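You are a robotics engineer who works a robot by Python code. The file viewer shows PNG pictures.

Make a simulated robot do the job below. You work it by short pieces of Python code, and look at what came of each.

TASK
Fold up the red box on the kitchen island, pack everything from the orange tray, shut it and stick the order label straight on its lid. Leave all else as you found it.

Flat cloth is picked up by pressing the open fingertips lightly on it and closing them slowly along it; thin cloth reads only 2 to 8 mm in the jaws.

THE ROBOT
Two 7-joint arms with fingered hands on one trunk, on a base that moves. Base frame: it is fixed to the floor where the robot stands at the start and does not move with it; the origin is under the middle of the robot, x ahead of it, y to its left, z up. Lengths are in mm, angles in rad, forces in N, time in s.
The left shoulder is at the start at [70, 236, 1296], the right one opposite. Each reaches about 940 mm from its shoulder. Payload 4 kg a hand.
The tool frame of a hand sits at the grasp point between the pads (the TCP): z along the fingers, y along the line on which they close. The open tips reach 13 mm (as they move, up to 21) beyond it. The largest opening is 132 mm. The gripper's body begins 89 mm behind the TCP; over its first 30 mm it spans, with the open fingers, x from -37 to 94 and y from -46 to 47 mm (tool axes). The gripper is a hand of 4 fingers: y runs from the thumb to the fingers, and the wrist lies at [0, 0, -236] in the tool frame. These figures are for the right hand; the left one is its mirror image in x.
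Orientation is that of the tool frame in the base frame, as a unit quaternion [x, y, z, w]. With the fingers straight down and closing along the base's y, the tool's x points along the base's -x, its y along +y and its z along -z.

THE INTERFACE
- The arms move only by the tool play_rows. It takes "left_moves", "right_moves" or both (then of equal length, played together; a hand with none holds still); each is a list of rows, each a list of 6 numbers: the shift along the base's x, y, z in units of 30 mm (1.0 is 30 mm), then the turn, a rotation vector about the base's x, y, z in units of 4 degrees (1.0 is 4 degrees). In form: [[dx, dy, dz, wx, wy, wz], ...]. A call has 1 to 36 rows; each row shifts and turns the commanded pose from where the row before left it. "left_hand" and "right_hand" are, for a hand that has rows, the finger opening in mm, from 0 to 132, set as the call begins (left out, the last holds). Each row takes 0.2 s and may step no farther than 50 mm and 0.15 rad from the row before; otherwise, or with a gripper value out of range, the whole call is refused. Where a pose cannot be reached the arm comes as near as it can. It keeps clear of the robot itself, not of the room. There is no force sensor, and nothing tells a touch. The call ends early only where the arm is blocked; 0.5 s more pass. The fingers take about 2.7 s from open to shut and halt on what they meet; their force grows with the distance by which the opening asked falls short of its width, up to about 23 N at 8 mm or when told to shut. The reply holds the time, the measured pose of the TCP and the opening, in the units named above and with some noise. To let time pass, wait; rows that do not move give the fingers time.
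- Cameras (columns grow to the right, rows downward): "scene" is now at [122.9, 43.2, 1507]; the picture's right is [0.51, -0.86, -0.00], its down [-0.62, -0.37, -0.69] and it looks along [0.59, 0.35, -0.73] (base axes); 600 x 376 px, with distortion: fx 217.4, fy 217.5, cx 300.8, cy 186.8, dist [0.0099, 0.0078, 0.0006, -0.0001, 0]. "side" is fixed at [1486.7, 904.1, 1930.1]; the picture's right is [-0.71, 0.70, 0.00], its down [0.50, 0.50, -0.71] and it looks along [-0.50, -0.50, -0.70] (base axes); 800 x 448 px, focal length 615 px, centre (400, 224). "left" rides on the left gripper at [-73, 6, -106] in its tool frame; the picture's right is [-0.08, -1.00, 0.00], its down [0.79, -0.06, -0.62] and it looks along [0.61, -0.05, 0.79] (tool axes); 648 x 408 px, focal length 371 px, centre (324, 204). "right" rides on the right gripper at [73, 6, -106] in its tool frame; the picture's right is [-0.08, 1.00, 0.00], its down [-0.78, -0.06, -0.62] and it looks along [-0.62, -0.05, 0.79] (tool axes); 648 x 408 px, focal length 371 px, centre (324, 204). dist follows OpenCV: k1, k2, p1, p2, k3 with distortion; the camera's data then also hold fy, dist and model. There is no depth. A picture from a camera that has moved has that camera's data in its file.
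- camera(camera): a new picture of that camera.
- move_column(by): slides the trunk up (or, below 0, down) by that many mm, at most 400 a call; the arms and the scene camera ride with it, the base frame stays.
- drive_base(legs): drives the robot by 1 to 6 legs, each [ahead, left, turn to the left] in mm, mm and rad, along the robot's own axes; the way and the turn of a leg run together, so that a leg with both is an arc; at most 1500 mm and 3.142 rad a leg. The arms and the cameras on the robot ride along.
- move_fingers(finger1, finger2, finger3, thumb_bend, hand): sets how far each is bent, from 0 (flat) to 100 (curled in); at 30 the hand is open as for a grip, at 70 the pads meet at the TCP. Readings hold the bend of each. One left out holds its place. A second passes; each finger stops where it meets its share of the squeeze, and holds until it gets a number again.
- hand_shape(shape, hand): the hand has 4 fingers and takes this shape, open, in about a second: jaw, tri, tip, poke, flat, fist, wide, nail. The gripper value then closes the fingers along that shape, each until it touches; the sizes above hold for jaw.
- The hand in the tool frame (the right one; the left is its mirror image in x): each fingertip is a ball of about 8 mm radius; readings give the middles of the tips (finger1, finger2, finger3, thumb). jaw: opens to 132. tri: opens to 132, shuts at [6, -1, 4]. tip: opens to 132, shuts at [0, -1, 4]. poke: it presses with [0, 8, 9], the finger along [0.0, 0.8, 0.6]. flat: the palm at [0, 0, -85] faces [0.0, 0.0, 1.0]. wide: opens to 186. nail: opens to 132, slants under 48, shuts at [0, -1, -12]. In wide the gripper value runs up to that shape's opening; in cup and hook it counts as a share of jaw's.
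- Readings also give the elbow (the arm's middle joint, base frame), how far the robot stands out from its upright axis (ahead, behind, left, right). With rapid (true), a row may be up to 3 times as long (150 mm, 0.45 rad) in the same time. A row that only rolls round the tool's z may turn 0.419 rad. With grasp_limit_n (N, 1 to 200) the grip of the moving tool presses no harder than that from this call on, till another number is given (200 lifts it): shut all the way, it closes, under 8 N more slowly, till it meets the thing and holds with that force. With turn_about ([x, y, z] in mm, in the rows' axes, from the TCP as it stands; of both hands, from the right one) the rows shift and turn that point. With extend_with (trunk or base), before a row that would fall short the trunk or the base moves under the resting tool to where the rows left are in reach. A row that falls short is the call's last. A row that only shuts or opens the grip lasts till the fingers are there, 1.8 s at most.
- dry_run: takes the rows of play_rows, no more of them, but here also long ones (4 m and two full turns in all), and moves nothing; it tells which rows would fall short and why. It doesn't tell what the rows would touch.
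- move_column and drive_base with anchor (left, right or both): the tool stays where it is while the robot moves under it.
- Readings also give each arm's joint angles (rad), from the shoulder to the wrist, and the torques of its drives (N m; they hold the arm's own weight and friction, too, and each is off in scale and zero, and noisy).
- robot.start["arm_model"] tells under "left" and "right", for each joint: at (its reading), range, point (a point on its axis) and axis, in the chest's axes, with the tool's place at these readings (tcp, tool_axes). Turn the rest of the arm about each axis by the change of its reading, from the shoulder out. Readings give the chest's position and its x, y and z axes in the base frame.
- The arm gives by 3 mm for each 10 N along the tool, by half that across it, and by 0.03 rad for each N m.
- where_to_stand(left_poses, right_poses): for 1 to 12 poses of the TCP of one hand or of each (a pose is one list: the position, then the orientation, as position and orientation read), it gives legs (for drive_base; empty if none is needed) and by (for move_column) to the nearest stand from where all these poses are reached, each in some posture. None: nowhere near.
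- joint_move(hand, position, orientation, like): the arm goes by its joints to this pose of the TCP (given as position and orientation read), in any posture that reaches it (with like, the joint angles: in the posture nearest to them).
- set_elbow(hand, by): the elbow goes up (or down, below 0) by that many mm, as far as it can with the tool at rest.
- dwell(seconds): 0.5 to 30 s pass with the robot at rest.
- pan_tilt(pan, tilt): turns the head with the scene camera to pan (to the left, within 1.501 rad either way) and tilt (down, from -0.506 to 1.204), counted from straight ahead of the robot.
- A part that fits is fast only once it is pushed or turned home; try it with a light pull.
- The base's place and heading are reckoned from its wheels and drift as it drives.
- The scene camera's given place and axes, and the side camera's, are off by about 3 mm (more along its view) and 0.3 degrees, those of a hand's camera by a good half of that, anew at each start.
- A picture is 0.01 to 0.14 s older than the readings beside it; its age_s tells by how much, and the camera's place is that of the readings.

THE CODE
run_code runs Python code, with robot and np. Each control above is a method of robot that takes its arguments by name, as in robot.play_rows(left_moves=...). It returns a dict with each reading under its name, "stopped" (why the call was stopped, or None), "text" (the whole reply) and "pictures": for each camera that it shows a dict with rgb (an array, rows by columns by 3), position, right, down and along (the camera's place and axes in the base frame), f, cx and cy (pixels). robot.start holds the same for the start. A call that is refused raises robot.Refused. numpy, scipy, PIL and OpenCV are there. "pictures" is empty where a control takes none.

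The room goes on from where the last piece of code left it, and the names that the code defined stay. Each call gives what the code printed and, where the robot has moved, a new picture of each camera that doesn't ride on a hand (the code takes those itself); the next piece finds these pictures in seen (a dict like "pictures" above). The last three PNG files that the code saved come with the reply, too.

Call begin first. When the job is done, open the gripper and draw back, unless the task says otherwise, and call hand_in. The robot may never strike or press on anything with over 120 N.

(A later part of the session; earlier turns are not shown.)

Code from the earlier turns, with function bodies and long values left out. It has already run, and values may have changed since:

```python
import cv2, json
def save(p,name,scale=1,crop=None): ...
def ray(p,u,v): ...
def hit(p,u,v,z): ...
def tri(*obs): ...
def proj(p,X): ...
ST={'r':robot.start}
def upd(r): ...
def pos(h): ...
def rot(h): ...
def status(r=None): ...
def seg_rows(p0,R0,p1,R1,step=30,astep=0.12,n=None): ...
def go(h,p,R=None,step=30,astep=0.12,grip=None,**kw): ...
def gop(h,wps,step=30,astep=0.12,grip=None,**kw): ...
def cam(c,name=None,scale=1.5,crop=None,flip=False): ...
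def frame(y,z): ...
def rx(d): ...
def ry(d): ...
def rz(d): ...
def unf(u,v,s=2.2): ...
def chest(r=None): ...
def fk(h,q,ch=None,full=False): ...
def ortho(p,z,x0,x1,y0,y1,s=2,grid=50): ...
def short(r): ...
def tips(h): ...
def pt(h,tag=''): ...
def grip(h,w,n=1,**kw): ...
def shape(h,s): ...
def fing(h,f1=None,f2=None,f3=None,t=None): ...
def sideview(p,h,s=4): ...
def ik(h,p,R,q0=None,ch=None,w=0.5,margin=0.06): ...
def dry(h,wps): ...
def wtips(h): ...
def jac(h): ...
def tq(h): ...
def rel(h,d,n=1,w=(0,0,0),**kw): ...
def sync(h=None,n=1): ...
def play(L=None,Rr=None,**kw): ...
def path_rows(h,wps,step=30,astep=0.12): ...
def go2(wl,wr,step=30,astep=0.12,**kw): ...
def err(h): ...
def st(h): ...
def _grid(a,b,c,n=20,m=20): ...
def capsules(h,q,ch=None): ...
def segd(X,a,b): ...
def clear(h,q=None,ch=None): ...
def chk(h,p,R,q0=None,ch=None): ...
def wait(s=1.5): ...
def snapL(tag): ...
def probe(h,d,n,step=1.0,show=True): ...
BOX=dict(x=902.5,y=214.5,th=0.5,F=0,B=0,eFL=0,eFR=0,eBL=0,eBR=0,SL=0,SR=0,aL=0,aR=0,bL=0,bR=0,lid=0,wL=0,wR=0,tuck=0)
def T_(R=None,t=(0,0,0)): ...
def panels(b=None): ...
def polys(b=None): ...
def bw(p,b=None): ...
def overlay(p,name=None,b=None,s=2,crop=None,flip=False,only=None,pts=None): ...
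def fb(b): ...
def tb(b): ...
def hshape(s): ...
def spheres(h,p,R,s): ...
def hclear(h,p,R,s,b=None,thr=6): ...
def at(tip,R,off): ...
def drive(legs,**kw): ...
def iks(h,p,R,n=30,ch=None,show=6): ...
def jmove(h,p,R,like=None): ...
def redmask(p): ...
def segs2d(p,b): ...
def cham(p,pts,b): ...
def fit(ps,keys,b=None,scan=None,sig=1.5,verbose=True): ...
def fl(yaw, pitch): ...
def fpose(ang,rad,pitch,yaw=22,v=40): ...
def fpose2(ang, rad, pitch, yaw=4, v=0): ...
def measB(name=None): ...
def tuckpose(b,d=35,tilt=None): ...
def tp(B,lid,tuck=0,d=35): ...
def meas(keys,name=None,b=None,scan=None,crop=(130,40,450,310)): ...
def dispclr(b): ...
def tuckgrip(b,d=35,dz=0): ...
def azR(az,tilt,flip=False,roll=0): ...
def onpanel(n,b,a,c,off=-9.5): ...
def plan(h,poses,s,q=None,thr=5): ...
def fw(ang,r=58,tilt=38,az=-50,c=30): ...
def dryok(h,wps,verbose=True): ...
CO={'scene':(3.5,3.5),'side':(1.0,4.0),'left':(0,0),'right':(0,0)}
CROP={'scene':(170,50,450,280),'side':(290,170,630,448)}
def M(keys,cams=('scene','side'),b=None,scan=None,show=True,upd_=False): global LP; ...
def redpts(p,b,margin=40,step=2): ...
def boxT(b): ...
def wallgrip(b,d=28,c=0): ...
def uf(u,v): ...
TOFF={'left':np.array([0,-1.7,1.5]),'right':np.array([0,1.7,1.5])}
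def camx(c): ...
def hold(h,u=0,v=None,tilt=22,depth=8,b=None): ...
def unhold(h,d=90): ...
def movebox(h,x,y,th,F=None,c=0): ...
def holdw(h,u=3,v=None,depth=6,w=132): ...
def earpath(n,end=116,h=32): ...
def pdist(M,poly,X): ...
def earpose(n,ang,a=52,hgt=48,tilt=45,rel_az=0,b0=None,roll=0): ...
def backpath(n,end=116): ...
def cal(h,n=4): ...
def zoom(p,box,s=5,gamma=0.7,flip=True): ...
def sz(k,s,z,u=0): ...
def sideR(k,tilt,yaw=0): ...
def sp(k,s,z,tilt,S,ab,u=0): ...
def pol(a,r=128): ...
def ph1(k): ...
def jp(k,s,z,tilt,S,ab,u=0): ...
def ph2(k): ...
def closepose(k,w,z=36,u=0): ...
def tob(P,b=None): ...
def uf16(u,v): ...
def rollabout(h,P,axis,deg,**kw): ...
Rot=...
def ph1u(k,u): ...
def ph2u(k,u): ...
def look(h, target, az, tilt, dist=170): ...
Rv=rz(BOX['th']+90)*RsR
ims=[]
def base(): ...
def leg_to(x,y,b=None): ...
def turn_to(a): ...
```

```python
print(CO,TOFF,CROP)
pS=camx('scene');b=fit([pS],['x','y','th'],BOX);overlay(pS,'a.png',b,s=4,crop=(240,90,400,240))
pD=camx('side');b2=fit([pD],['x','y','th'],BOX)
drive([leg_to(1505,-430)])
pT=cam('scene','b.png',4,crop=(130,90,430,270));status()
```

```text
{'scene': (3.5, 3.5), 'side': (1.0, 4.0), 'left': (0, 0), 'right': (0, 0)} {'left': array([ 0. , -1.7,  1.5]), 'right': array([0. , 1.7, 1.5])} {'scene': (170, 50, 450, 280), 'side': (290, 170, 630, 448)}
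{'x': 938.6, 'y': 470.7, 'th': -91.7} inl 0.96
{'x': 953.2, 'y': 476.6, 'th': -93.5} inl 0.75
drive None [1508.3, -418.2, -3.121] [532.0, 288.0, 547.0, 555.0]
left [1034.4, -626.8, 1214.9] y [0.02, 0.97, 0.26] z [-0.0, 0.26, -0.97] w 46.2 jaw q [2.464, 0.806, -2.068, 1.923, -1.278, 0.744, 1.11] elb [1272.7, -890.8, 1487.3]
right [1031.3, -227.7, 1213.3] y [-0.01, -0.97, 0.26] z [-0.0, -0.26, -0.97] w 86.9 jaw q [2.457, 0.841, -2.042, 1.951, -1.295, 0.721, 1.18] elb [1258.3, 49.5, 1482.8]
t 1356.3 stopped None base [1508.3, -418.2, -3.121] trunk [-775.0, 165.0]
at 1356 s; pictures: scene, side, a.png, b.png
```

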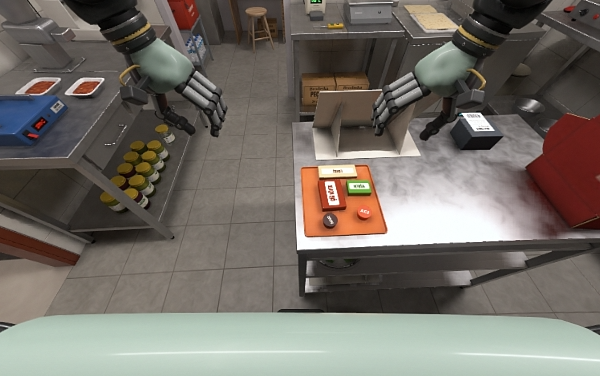

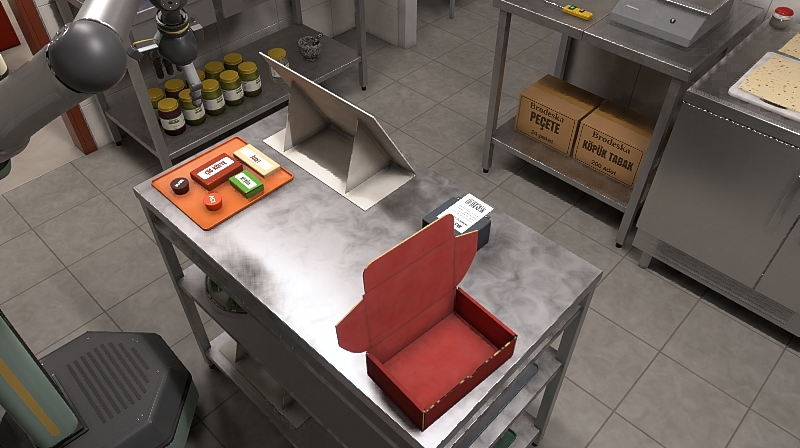

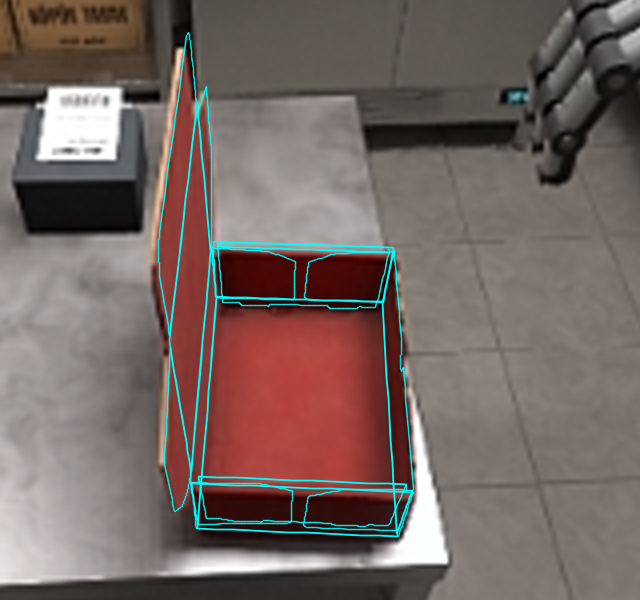

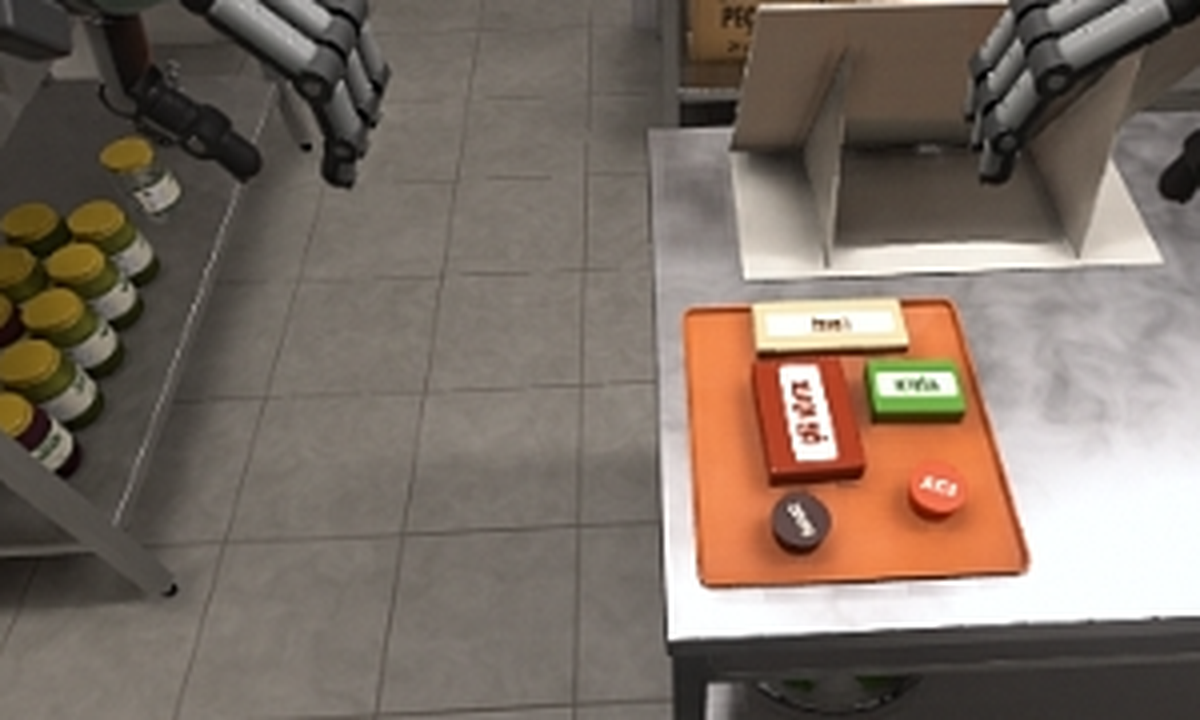

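```python
def vR(az,tilt=0,taz=None):
    # vertical hand, tool y (thumb->fingers) toward azimuth az; optional lean so that it points toward taz by tilt
    a=np.radians(az);R=frame([np.cos(a),np.sin(a),0],[0,0,-1])
    if tilt:
        t=np.radians(taz);R=Rot.from_rotvec(np.radians(tilt)*np.array([np.sin(t),-np.cos(t),0]))*R
    return R
print(vR(-90,20,180).apply([0,0,1]))
chk('right',[1050,-300,1040],vR(-90));chk('right',[960,-190,1040],vR(0))
go('right',[1050,-300,1040],vR(-90),step=25,grip=132);wait(1)
A1=camx('right');save(zoom(A1,(0,0,648,408),s=2,gamma=0.9),'a.png')
go('right',[960,-190,1040],vR(0),step=25);wait(1)
A2=camx('right');save(zoom(A2,(0,0,648,408),s=2,gamma=0.9),'b.png');st('right')
```

```text
[-0.3  0.  -0.9]
right [1050. -300. 1040.] e 0.0 0.0 q [2.12, 0.5, -2.07, 2.06, -1.15, 0.32, 1.52] elb [1152.1  -48.3 1448.5] clear sign/table (273, 241)
right [ 960. -190. 1040.] e 0.0 0.0 q [2.25, 0.53, -2.45, 1.79, -0.98, 0.46, -0.42] elb [1175.7  -30.6 1471.7] clear sign/table (186, 241)
right [ 958.8 -188.6 1039.4] err [-1.2  1.4 -0.6 -0.1 -0.1 -0. ] w 132.2 q [2.13, 0.64, -2.23, 1.77, -1.18, 0.37, -0.49] elb [1173.0, -3.6, 1438.5] tips [[1032.9, -165.2, 1034.7], [1032.8, -187.8, 1034.3], [1032.7, -211.5, 1034.7], [882.5, -188.5, 1035.7]]
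at 1364 s; pictures: scene, side, a.png, b.png
```

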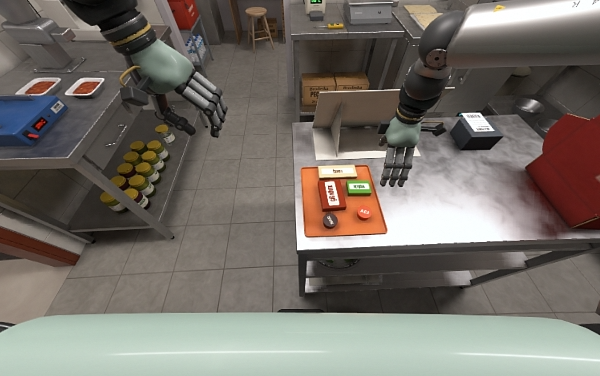

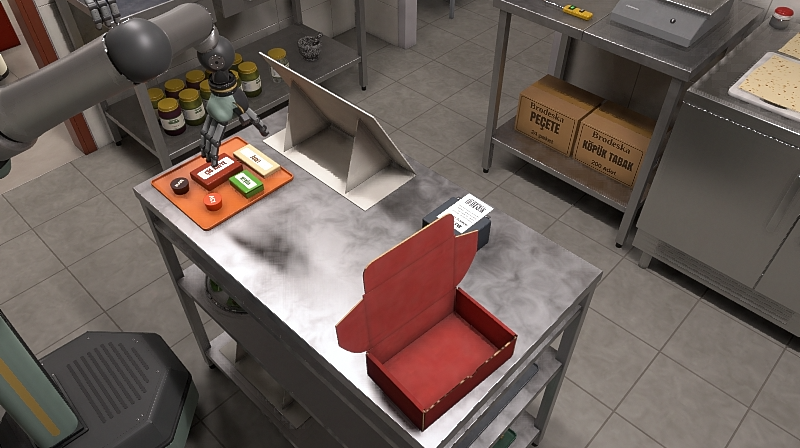

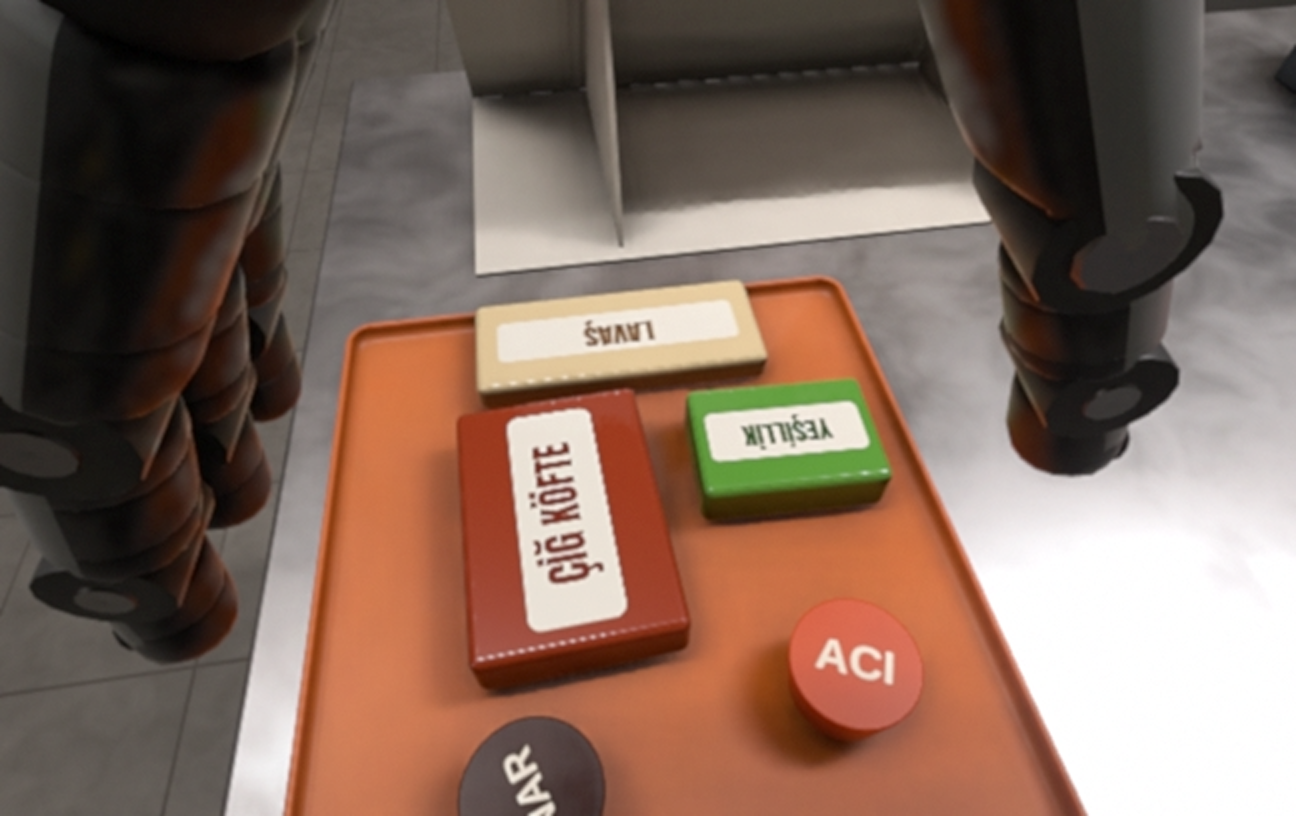

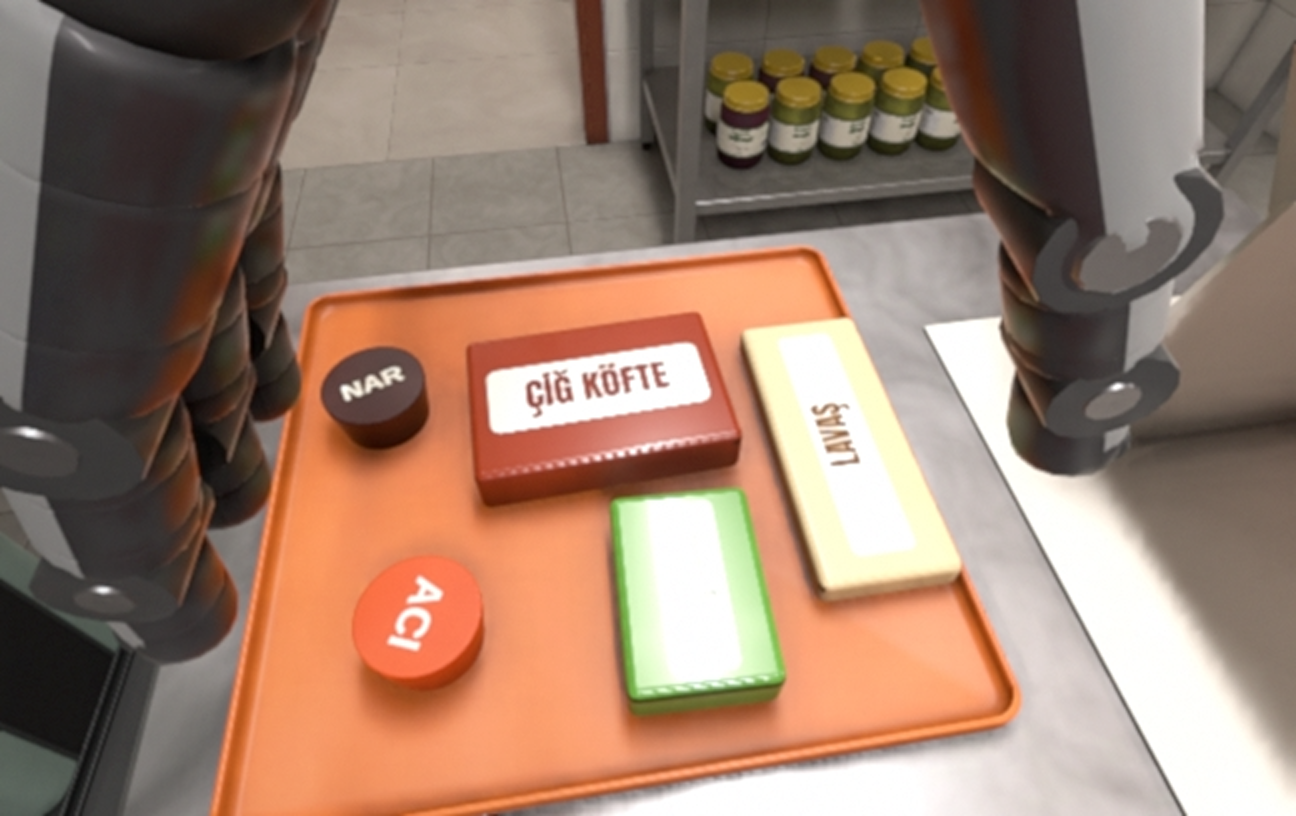

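```python
def T2(q1,q2,pa=None,pb=None):
    o1,d1=ray(pa or A1,*uf(*q1));o2,d2=ray(pb or A2,*uf(*q2));d1=d1/np.linalg.norm(d1);d2=d2/np.linalg.norm(d2)
    s=np.linalg.lstsq(np.c_[d1,-d2],o2-o1,rcond=None)[0];X1=o1+s[0]*d1;X2=o2+s[1]*d2;return (X1+X2)/2,np.linalg.norm(X1-X2)
C={'red':([(457,416),(634,388),(690,625),(472,666)],[(698,312),(741,436),(479,478),(467,344)]),
'green':([(686,392),(857,377),(892,474),(704,495)],[(745,488),(787,683),(628,701),(611,497)]),
'lavas':([(475,307),(742,280),(768,358),(477,392)],[(851,317),(962,574),(820,592),(741,328)])}
IT={}
for n,(a,b_) in C.items():
    X=[T2(u,v) for u,v in zip(a,b_)];e=[round(x[1],1) for x in X];X=np.array([x[0] for x in X])
    dy=(X[1]-X[0]+X[2]-X[3])/2;dx=(X[3]-X[0]+X[2]-X[1])/2
    IT[n]=dict(c=X.mean(0),lx=np.linalg.norm(dx),ly=np.linalg.norm(dy),ang=(np.degrees(np.arctan2(dx[1],dx[0]))*np.linalg.norm(dx)+(np.degrees(np.arctan2(dy[1],dy[0]))-90)*np.linalg.norm(dy))/(np.linalg.norm(dx)+np.linalg.norm(dy)))
    print(n,e,X.tolist() and X,IT[n])
for n,a,b_,w in(('aci',(856,664),(418,617),((353,622),(483,610))),('nar',(532,790),(373,388),((321,393),(426,383)))):
    X,e=T2(a,b_);d=np.linalg.norm(hit(A2,*uf(*w[0]),X[2])-hit(A2,*uf(*w[1]),X[2]));IT[n]=dict(c=X,d=d);print(n,X,e,d)
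print('bottom corners',T2((484,690),(470,365))[0],T2((688,646),(488,504)),T2((884,500),(636,716)),T2((762,380),(824,602)))
print('tray',T2((350,328),(815,248)),T2((835,277),(1015,715)))
```

```text
red [np.float64(3.6), np.float64(2.9), np.float64(1.8), np.float64(3.4)] [[ 919.4 -374.   889.7]
 [ 910.9 -296.5  891.6]
 [1020.5 -284.4  890.7]
 [1029.9 -360.   891.2]] {'c': array([ 970.2, -328.7,  890.8]), 'lx': np.float64(110.88434816277294), 'ly': np.float64(77.09446484779188), 'ang': np.float64(6.724416660959614)}
green [np.float64(3.4), np.float64(3.9), np.float64(5.4), np.float64(2.8)] [[ 912.5 -273.1  888.2]
 [ 910.7 -194.4  889. ]
 [ 964.5 -193.2  889.7]
 [ 967.2 -272.2  889.6]] {'c': array([ 938.7, -233.2,  889.1]), 'lx': np.float64(54.28734111456238), 'ly': np.float64(78.85466099113104), 'ang': np.float64(1.4152219743684218)}
lavas [np.float64(3.0), np.float64(5.0), np.float64(5.1), np.float64(2.1)] [[ 841.7 -373.1  880.6]
 [ 832.2 -233.5  879.2]
 [ 889.3 -230.1  880.6]
 [ 898.6 -368.6  881.5]] {'c': array([ 865.4, -301.3,  880.5]), 'lx': np.float64(57.169921980882435), 'ly': np.float64(139.3366350307117), 'ang': np.float64(3.9107208542946257)}
aci [1038.8 -228.1  888.9] 3.0575718098306974 46.19609703997447
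nar [1070.2 -338.8  889. ] 4.637858235240997 46.1546229955496
bottom corners [1032.2 -359.2  876. ] (array([1020.4, -284.3,  870.2]), np.float64(1.637295749442111)) (array([ 963.4, -192.5,  869.7]), np.float64(1.8747691555815515)) (array([ 885.5, -231.6,  862.8]), np.float64(0.5646923784456956))
tray (array([ 844. , -437.5,  872.3]), np.float64(4.2673513150415205)) (array([ 829.6, -181.9,  875.1]), np.float64(5.70091245089346))
at 1364 s; pictures: none, as the robot has not moved
```

```python
print(ST['r']['right_bend'],ST['r']['left_bend'],ST['r']['left_grip_width'])
for bnd in (30,40,45,50,55,60,70):
    print(bnd,np.round(fb(bnd),0).tolist(),np.round(tb(bnd),0).tolist())
```

```text
[30.0, 30.0, 30.0, 28.0] [57.0, 57.0, 56.0, 56.0] 46.2
30 [63.0, -54.0, 74.0, -20.0, 74.0, 5.0] [-66.0, -55.0, -73.0, -20.0, -76.0, 4.0]
40 [63.0, -54.0, 66.0, -18.0, 58.0, 5.0] [-66.0, -55.0, -63.0, -19.0, -59.0, 4.0]
45 [60.0, -53.0, 60.0, -17.0, 50.0, 6.0] [-62.0, -53.0, -57.0, -18.0, -51.0, 4.0]
50 [58.0, -52.0, 54.0, -16.0, 41.0, 6.0] [-58.0, -51.0, -51.0, -17.0, -42.0, 4.0]
55 [54.0, -50.0, 48.0, -14.0, 33.0, 6.0] [-54.0, -50.0, -44.0, -16.0, -34.0, 4.0]
60 [49.0, -48.0, 41.0, -13.0, 25.0, 5.0] [-50.0, -48.0, -38.0, -14.0, -26.0, 4.0]
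70 [39.0, -44.0, 25.0, -11.0, 9.0, 5.0] [-42.0, -44.0, -26.0, -12.0, -9.0, 4.0]
at 1364 s; pictures: none, as the robot has not moved
```

```python
def outline(n,it=None):
    it=it or IT[n];c=it['c']
    if 'd' in it: a=np.linspace(0,2*np.pi,25);return c+np.c_[np.cos(a),np.sin(a),0*a]*it['d']/2
    return c+rz(it['ang']).apply(np.array([[1,1,0],[1,-1,0],[-1,-1,0],[-1,1,0],[1,1,0]])*[it['lx']/2,it['ly']/2,0])
def showit(p,name,names=None,box=False,extra=None):
    im=overlay(p,None,BOX) if box else cv2.resize(np.ascontiguousarray(p['rgb']),None,fx=2,fy=2,interpolation=cv2.INTER_CUBIC)
    for X in [outline(n) for n in (names or [])]+(extra or []):
        if ((X-p['position'])@np.array(p['along'])>20).all(): cv2.polylines(im,[np.clip(proj(p,X)*2,-9000,9000).round().astype(np.int32)],False,(0,255,0),1,cv2.LINE_AA)
    save(np.ascontiguousarray(im[::-1,::-1]),name)
Rc=vR(0,8,-90);pc=at(np.r_[IT['aci']['c'][:2],879],Rc,[0,0,5])
go('right',pc+[0,0,120],Rc,step=25,grip=72);go('right',pc+[0,0,50],Rc,step=20);wait(1);st('right')
p=camx('right');showit(p,'a.png',list(IT))
```

```text
right [1039.7 -225.8  933. ] err [ 0.9  1.6 -1.  -0.2 -0.1 -0.2] w 71.8 q [1.9, 0.8, -2.18, 2.04, -1.0, 0.09, -0.36] elb [1175.5, 41.3, 1363.7] tips [[1083.5, -204.0, 923.3], [1083.1, -227.2, 927.9], [1083.0, -249.1, 931.3], [993.4, -225.7, 929.1]]
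at 1368 s; pictures: scene, side, a.png
```

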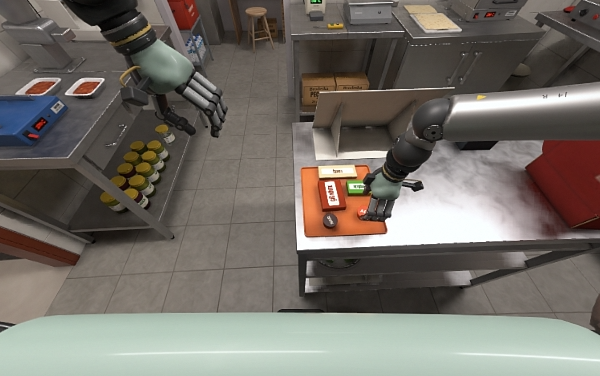

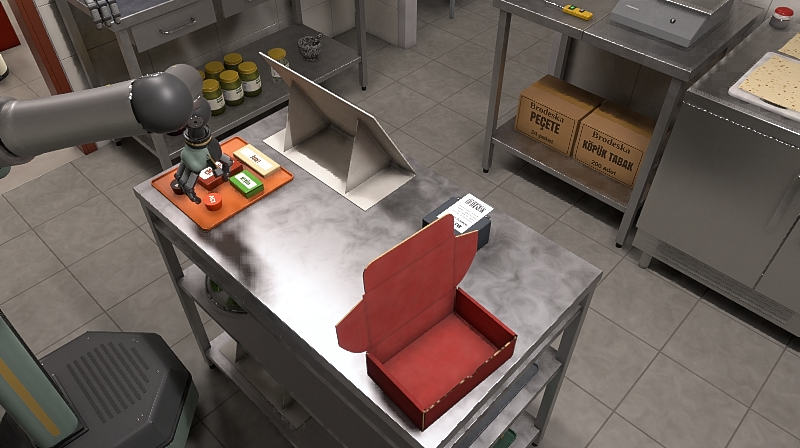

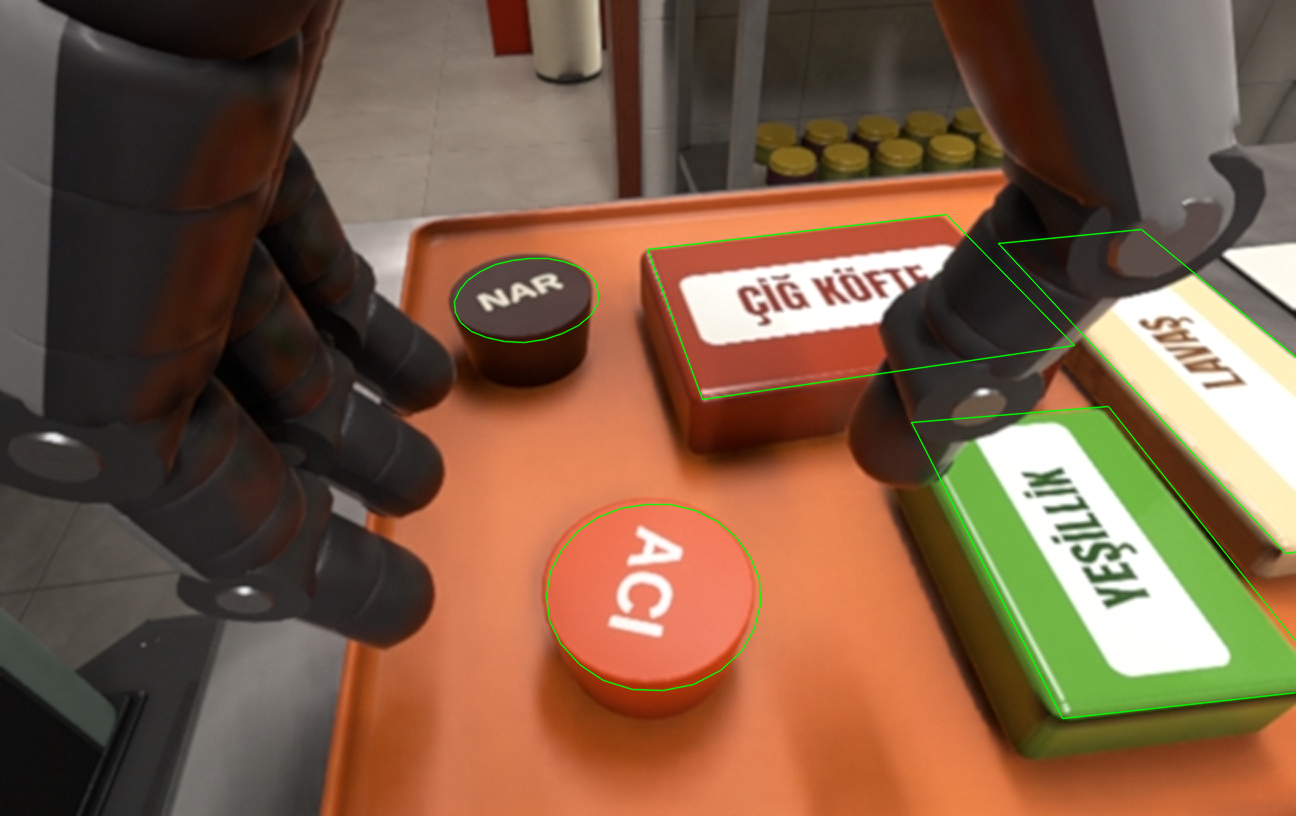

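```python
pc=at([1039.0,-229.5,880],Rc,[0,0,5])
go('right',pc,Rc,step=10,grip=66);wait(0.5);st('right')
grip('right',0,8,grasp_limit_n=10);wait(1.5);st('right');pt('right')
G0=(pos('right'),rot('right'))
rel('right',[0,0,40],5);wait(0.5);p=camx('right');showit(p,'a.png',[]);st('right')
```

```text
right [1038.7 -226.1  885.6] err [-0.3  2.7  0.6 -0.2 -0.1 -0.2] w 65.4 q [1.78, 0.77, -2.2, 1.97, -0.93, 0.01, -0.41] elb [1164.1, 32.1, 1336.8] tips [[1079.7, -204.7, 876.8], [1078.7, -226.9, 881.4], [1079.4, -249.9, 883.9], [997.6, -226.4, 881.4]]
right [1038.7 -226.   885.6] err [-0.3  2.8  0.6 -0.2 -0.1 -0.2] w 32.7 q [1.78, 0.77, -2.2, 1.97, -0.93, 0.01, -0.41] elb [1164.1, 32.1, 1336.8] tips [[1054.6, -204.6, 876.3], [1066.2, -226.0, 881.1], [1052.5, -249.1, 884.5], [1007.1, -226.1, 883.3]]
 jaw 32.7 [65.0, 58.0, 66.0, 57.0] [[22.6, 15.8, 6.2], [0.7, 27.5, 4.5], [-22.7, 13.9, 4.4], [0.1, -31.6, 2.3]]
right [1038.  -227.2  924.6] err [-1.   1.6 -0.4 -0.2 -0.1 -0.2] w 32.7 q [1.86, 0.8, -2.17, 2.02, -1.01, 0.07, -0.37] elb [1173.4, 39.8, 1356.8] tips [[1053.9, -205.8, 915.3], [1065.5, -227.2, 920.1], [1051.8, -250.3, 923.5], [1006.4, -227.3, 922.3]]
at 1376 s; pictures: scene, side, a.png
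```

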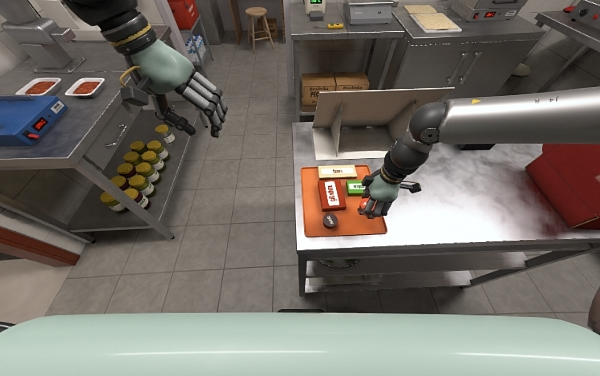

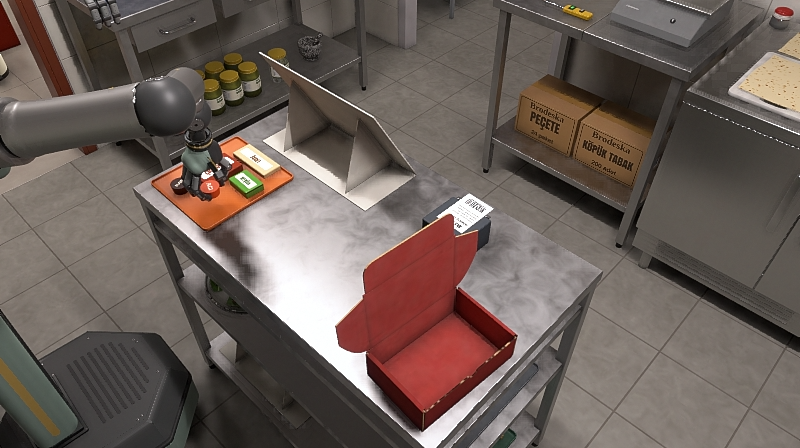

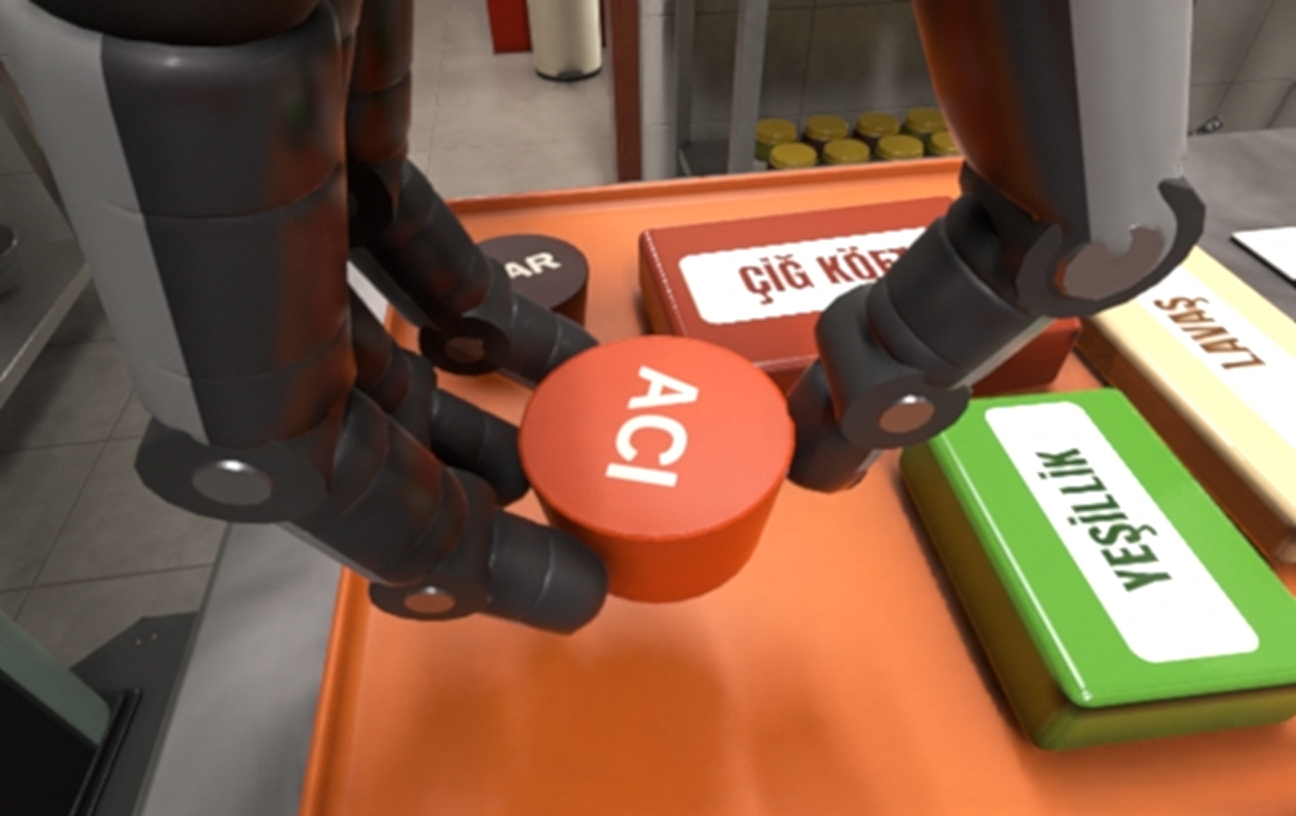

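```python
chk('right',[1030,-228,1220],Rc)
go('right',[1030,-228,1220],Rc,step=22);st('right')
drive([leg_to(1490,330)])
print(pos('right'),ST['r']['right_grip_width'])
p=cam('right');showit(p,'a.png',[],box=True)
```

```text
right [1030. -228. 1220.] e 0.0 0.0 q [2.43, 0.73, -2.0, 1.9, -1.41, 0.7, -0.42] elb [1237.8   23.3 1499. ] clear sign/table (316, 420)
right [1029.3 -226.1 1220.3] err [-0.7  1.9  0.3 -0.2  0.1 -0.2] w 32.5 q [2.54, 0.71, -2.14, 1.92, -1.3, 0.75, -0.4] elb [1258.4, 14.3, 1519.3] tips [[1045.2, -204.7, 1210.9], [1056.8, -226.1, 1215.7], [1043.1, -249.2, 1219.2], [997.7, -226.2, 1218.0]]
drive None [1496.3, 303.8, -3.121] [545.0, 288.0, 548.0, 523.0]
[1016.   497.9 1220.9] 32.5
at 1384 s; pictures: scene, side, a.png
```

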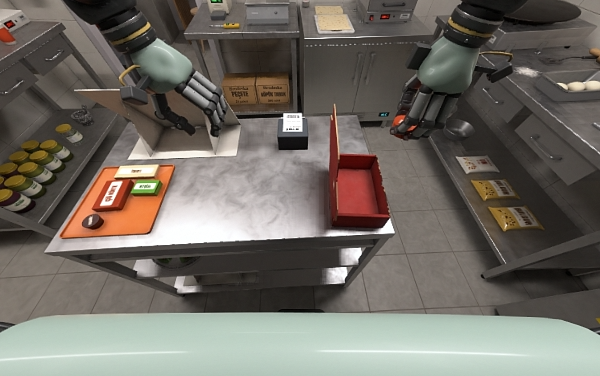

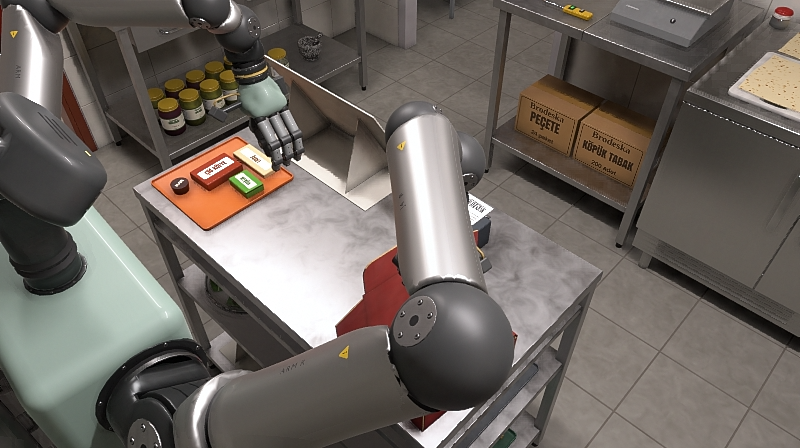

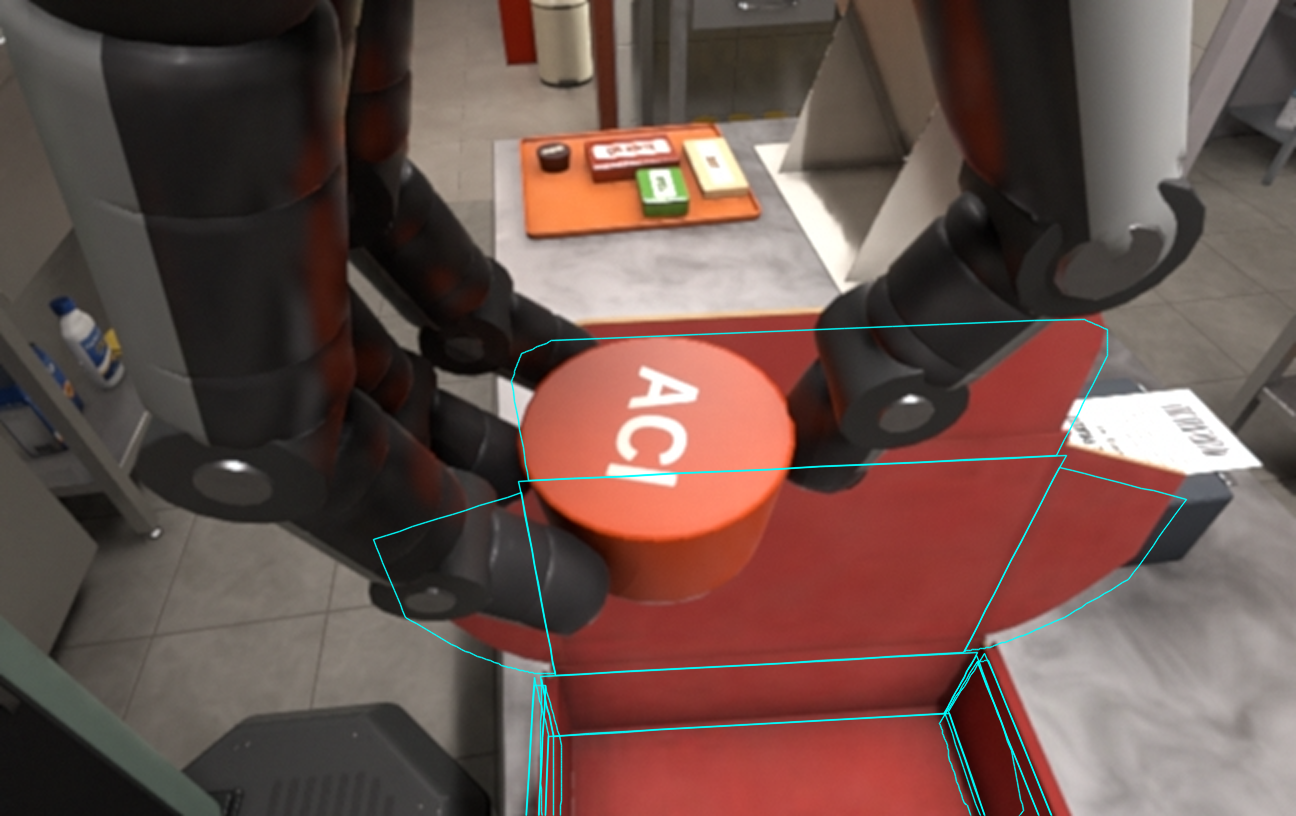

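```python
def camx(c):
    p=dict(cam(c));p['name']=c
    if c in TOFF: off=rot(c).apply(TOFF[c])
    elif c=='scene': off=rz(np.degrees(base()[2])).apply([3.5,-3.5,0])
    else: off=-np.r_[CO[c],0]
    p['position']=np.array(p['position'],float)+off;return p
go('right',[975,500,1030],Rc,step=22);wait(0.7)
p=camx('right');s=camx('scene')
b0=dict(BOX,x=940,y=471,th=-92)
b1=fit([p],['x','y','th'],b0);b2=fit([s],['x','y','th'],b0)
overlay(p,'a.png',b1,flip=True);overlay(s,'b.png',b1,s=5,crop=(290,90,430,250))
```

```text
{'x': 942.7, 'y': 470.2, 'th': -89.6} inl 0.32
{'x': 939.2, 'y': 474.7, 'th': -91.3} inl 0.89
at 1387 s; pictures: scene, side, a.png, b.png
```

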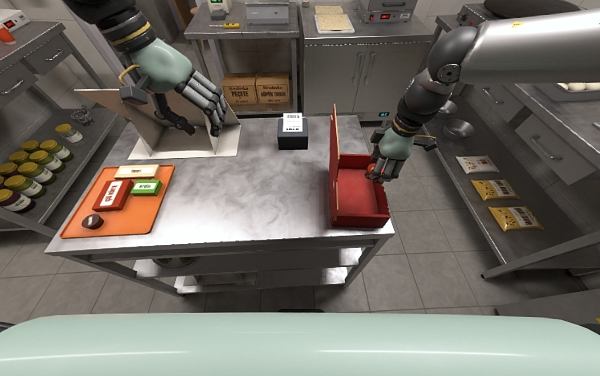

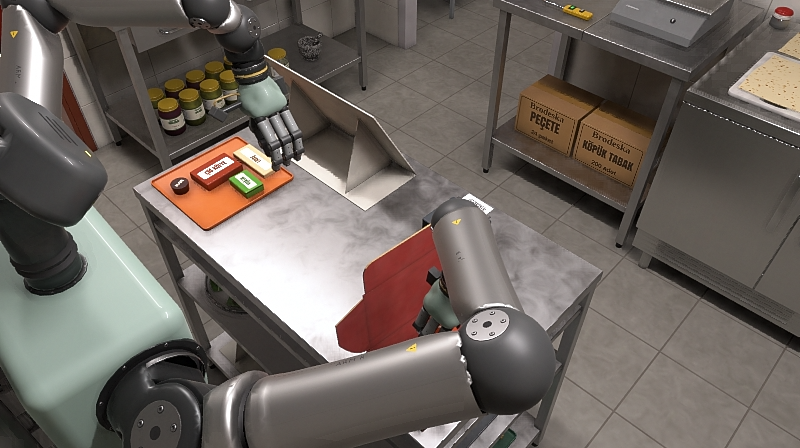

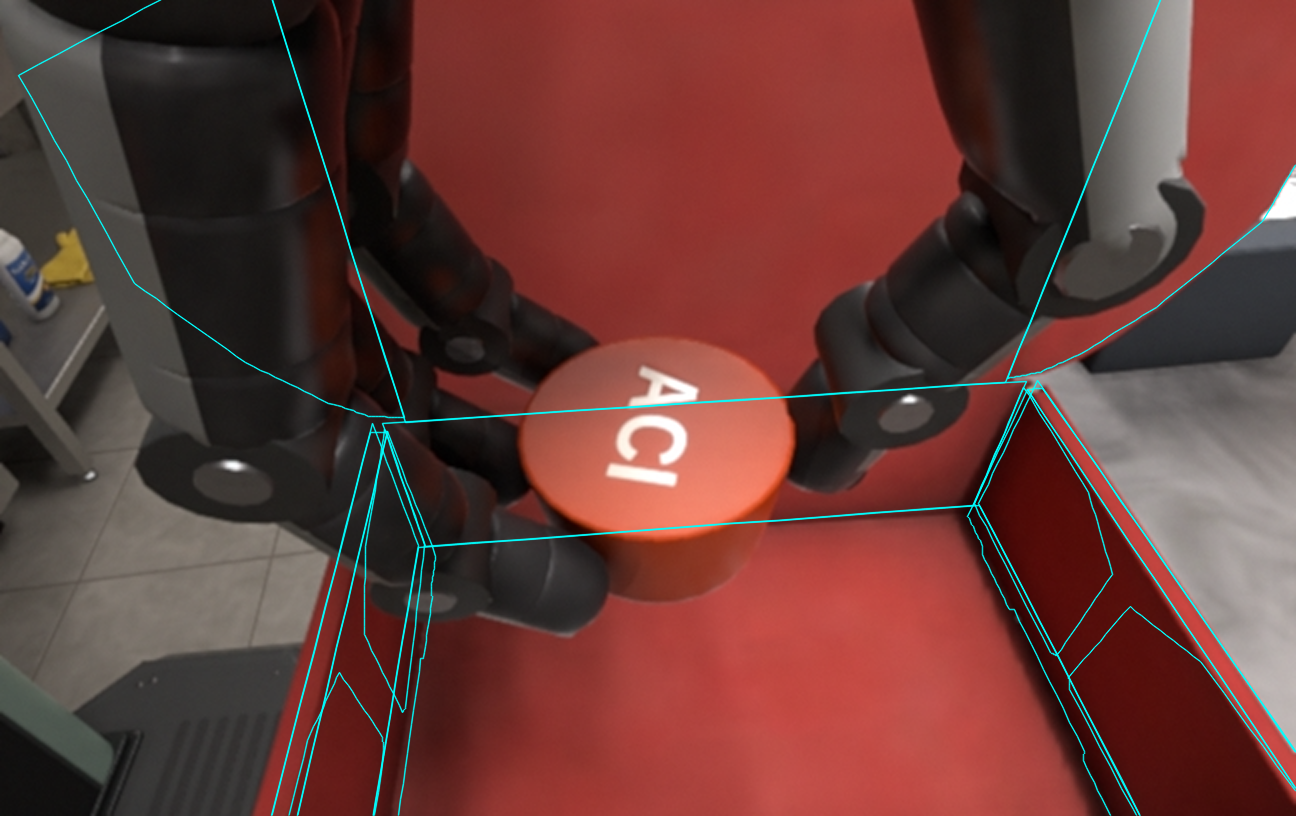

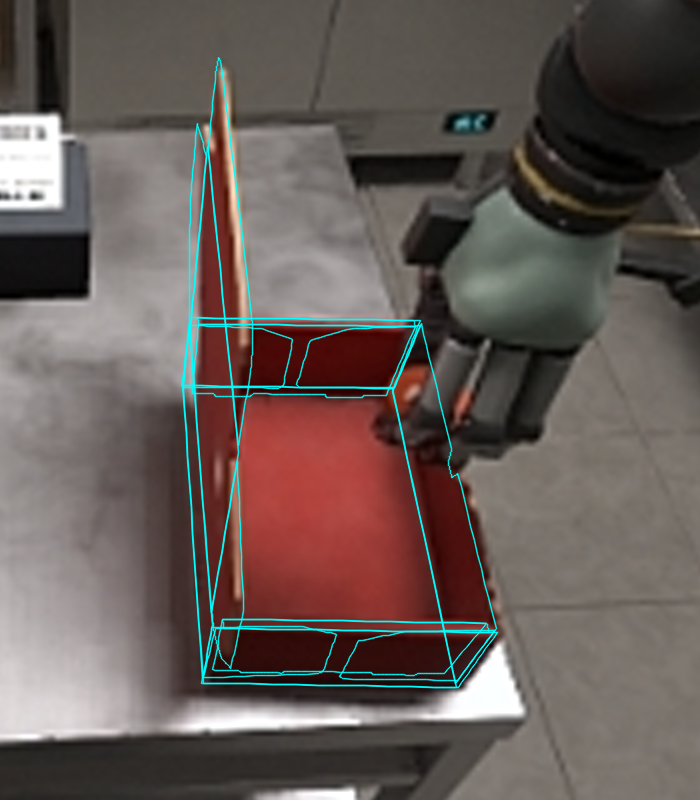

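```python
BOX.update(x=944.5,y=471.5,th=-90.7)
Rp=rz(BOX['th']+90)*Rc
def place_pose(u,v,z,R,off=(0,0,5)): return at(np.r_[bw([u,v,0])[:2],z],R,off)
pp=place_pose(28,43,880,Rp,(0,-2,5))
print(hclear('right',pp,Rp,(54,54,54,54),BOX,12))
go('right',pp+[0,0,90],Rp,step=15);e=err('right')[:3];print(e);pp[:2]-=e[:2]*0.7
go('right',pp+[0,0,20],Rp,step=12);p=camx('right');showit(p,'a.png',[],box=True);t0=tq('right')
go('right',pp,Rp,step=5);wait(0.5);st('right');print(tq('right')-t0)
grip('right',56,6);wait(1);st('right')
rel('right',[0,0,60],6);rel('right',[0,15,60],4);wait(0.5)
p=camx('right');showit(p,'b.png',[],box=True)
```

```text
floor:f12:10 floor:f1tip:4 floor:f2tip:7 floor:f3tip:10 floor:thtip:8 eBL:f11:11 eBL:f20:10 eBL:f21:10 eBL:f30:10 eBL:f31:11 aL:f10:8 aL:f20:8 aL:f30:8 bL:f10:7 bL:f11:9 bL:f20:8 bL:f21:9 bL:f30:8 bL:f31:9 table:f1tip:7 table:f2tip:10 table:thtip:12
[ 0.8 -1.5  0.8]
right [989.2 443.3 884. ] err [ 0.6 -1.4 -1.   0.1  0.1  0.3] w 32.4 q [1.78, 0.58, -2.19, 1.84, -0.9, 0.07, -0.32] elb [1115.3, 700.8, 1344.7] tips [[1005.1, 464.7, 874.8], [1016.7, 443.2, 879.4], [1002.9, 420.1, 882.7], [957.6, 443.3, 881.7]]
[ 0.6  0.  -0.8  0.2 -0.1 -0.   0.1]
right [989.2 443.3 884.2] err [ 0.6 -1.4 -0.8  0.1  0.1  0.3] w 56.6 q [1.78, 0.58, -2.19, 1.84, -0.9, 0.07, -0.32] elb [1114.2, 700.3, 1336.7] tips [[1025.0, 465.2, 875.5], [1025.2, 442.9, 879.1], [1025.4, 418.9, 881.9], [950.7, 442.6, 880.6]]
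at 1399 s; pictures: scene, side, a.png, b.png
```

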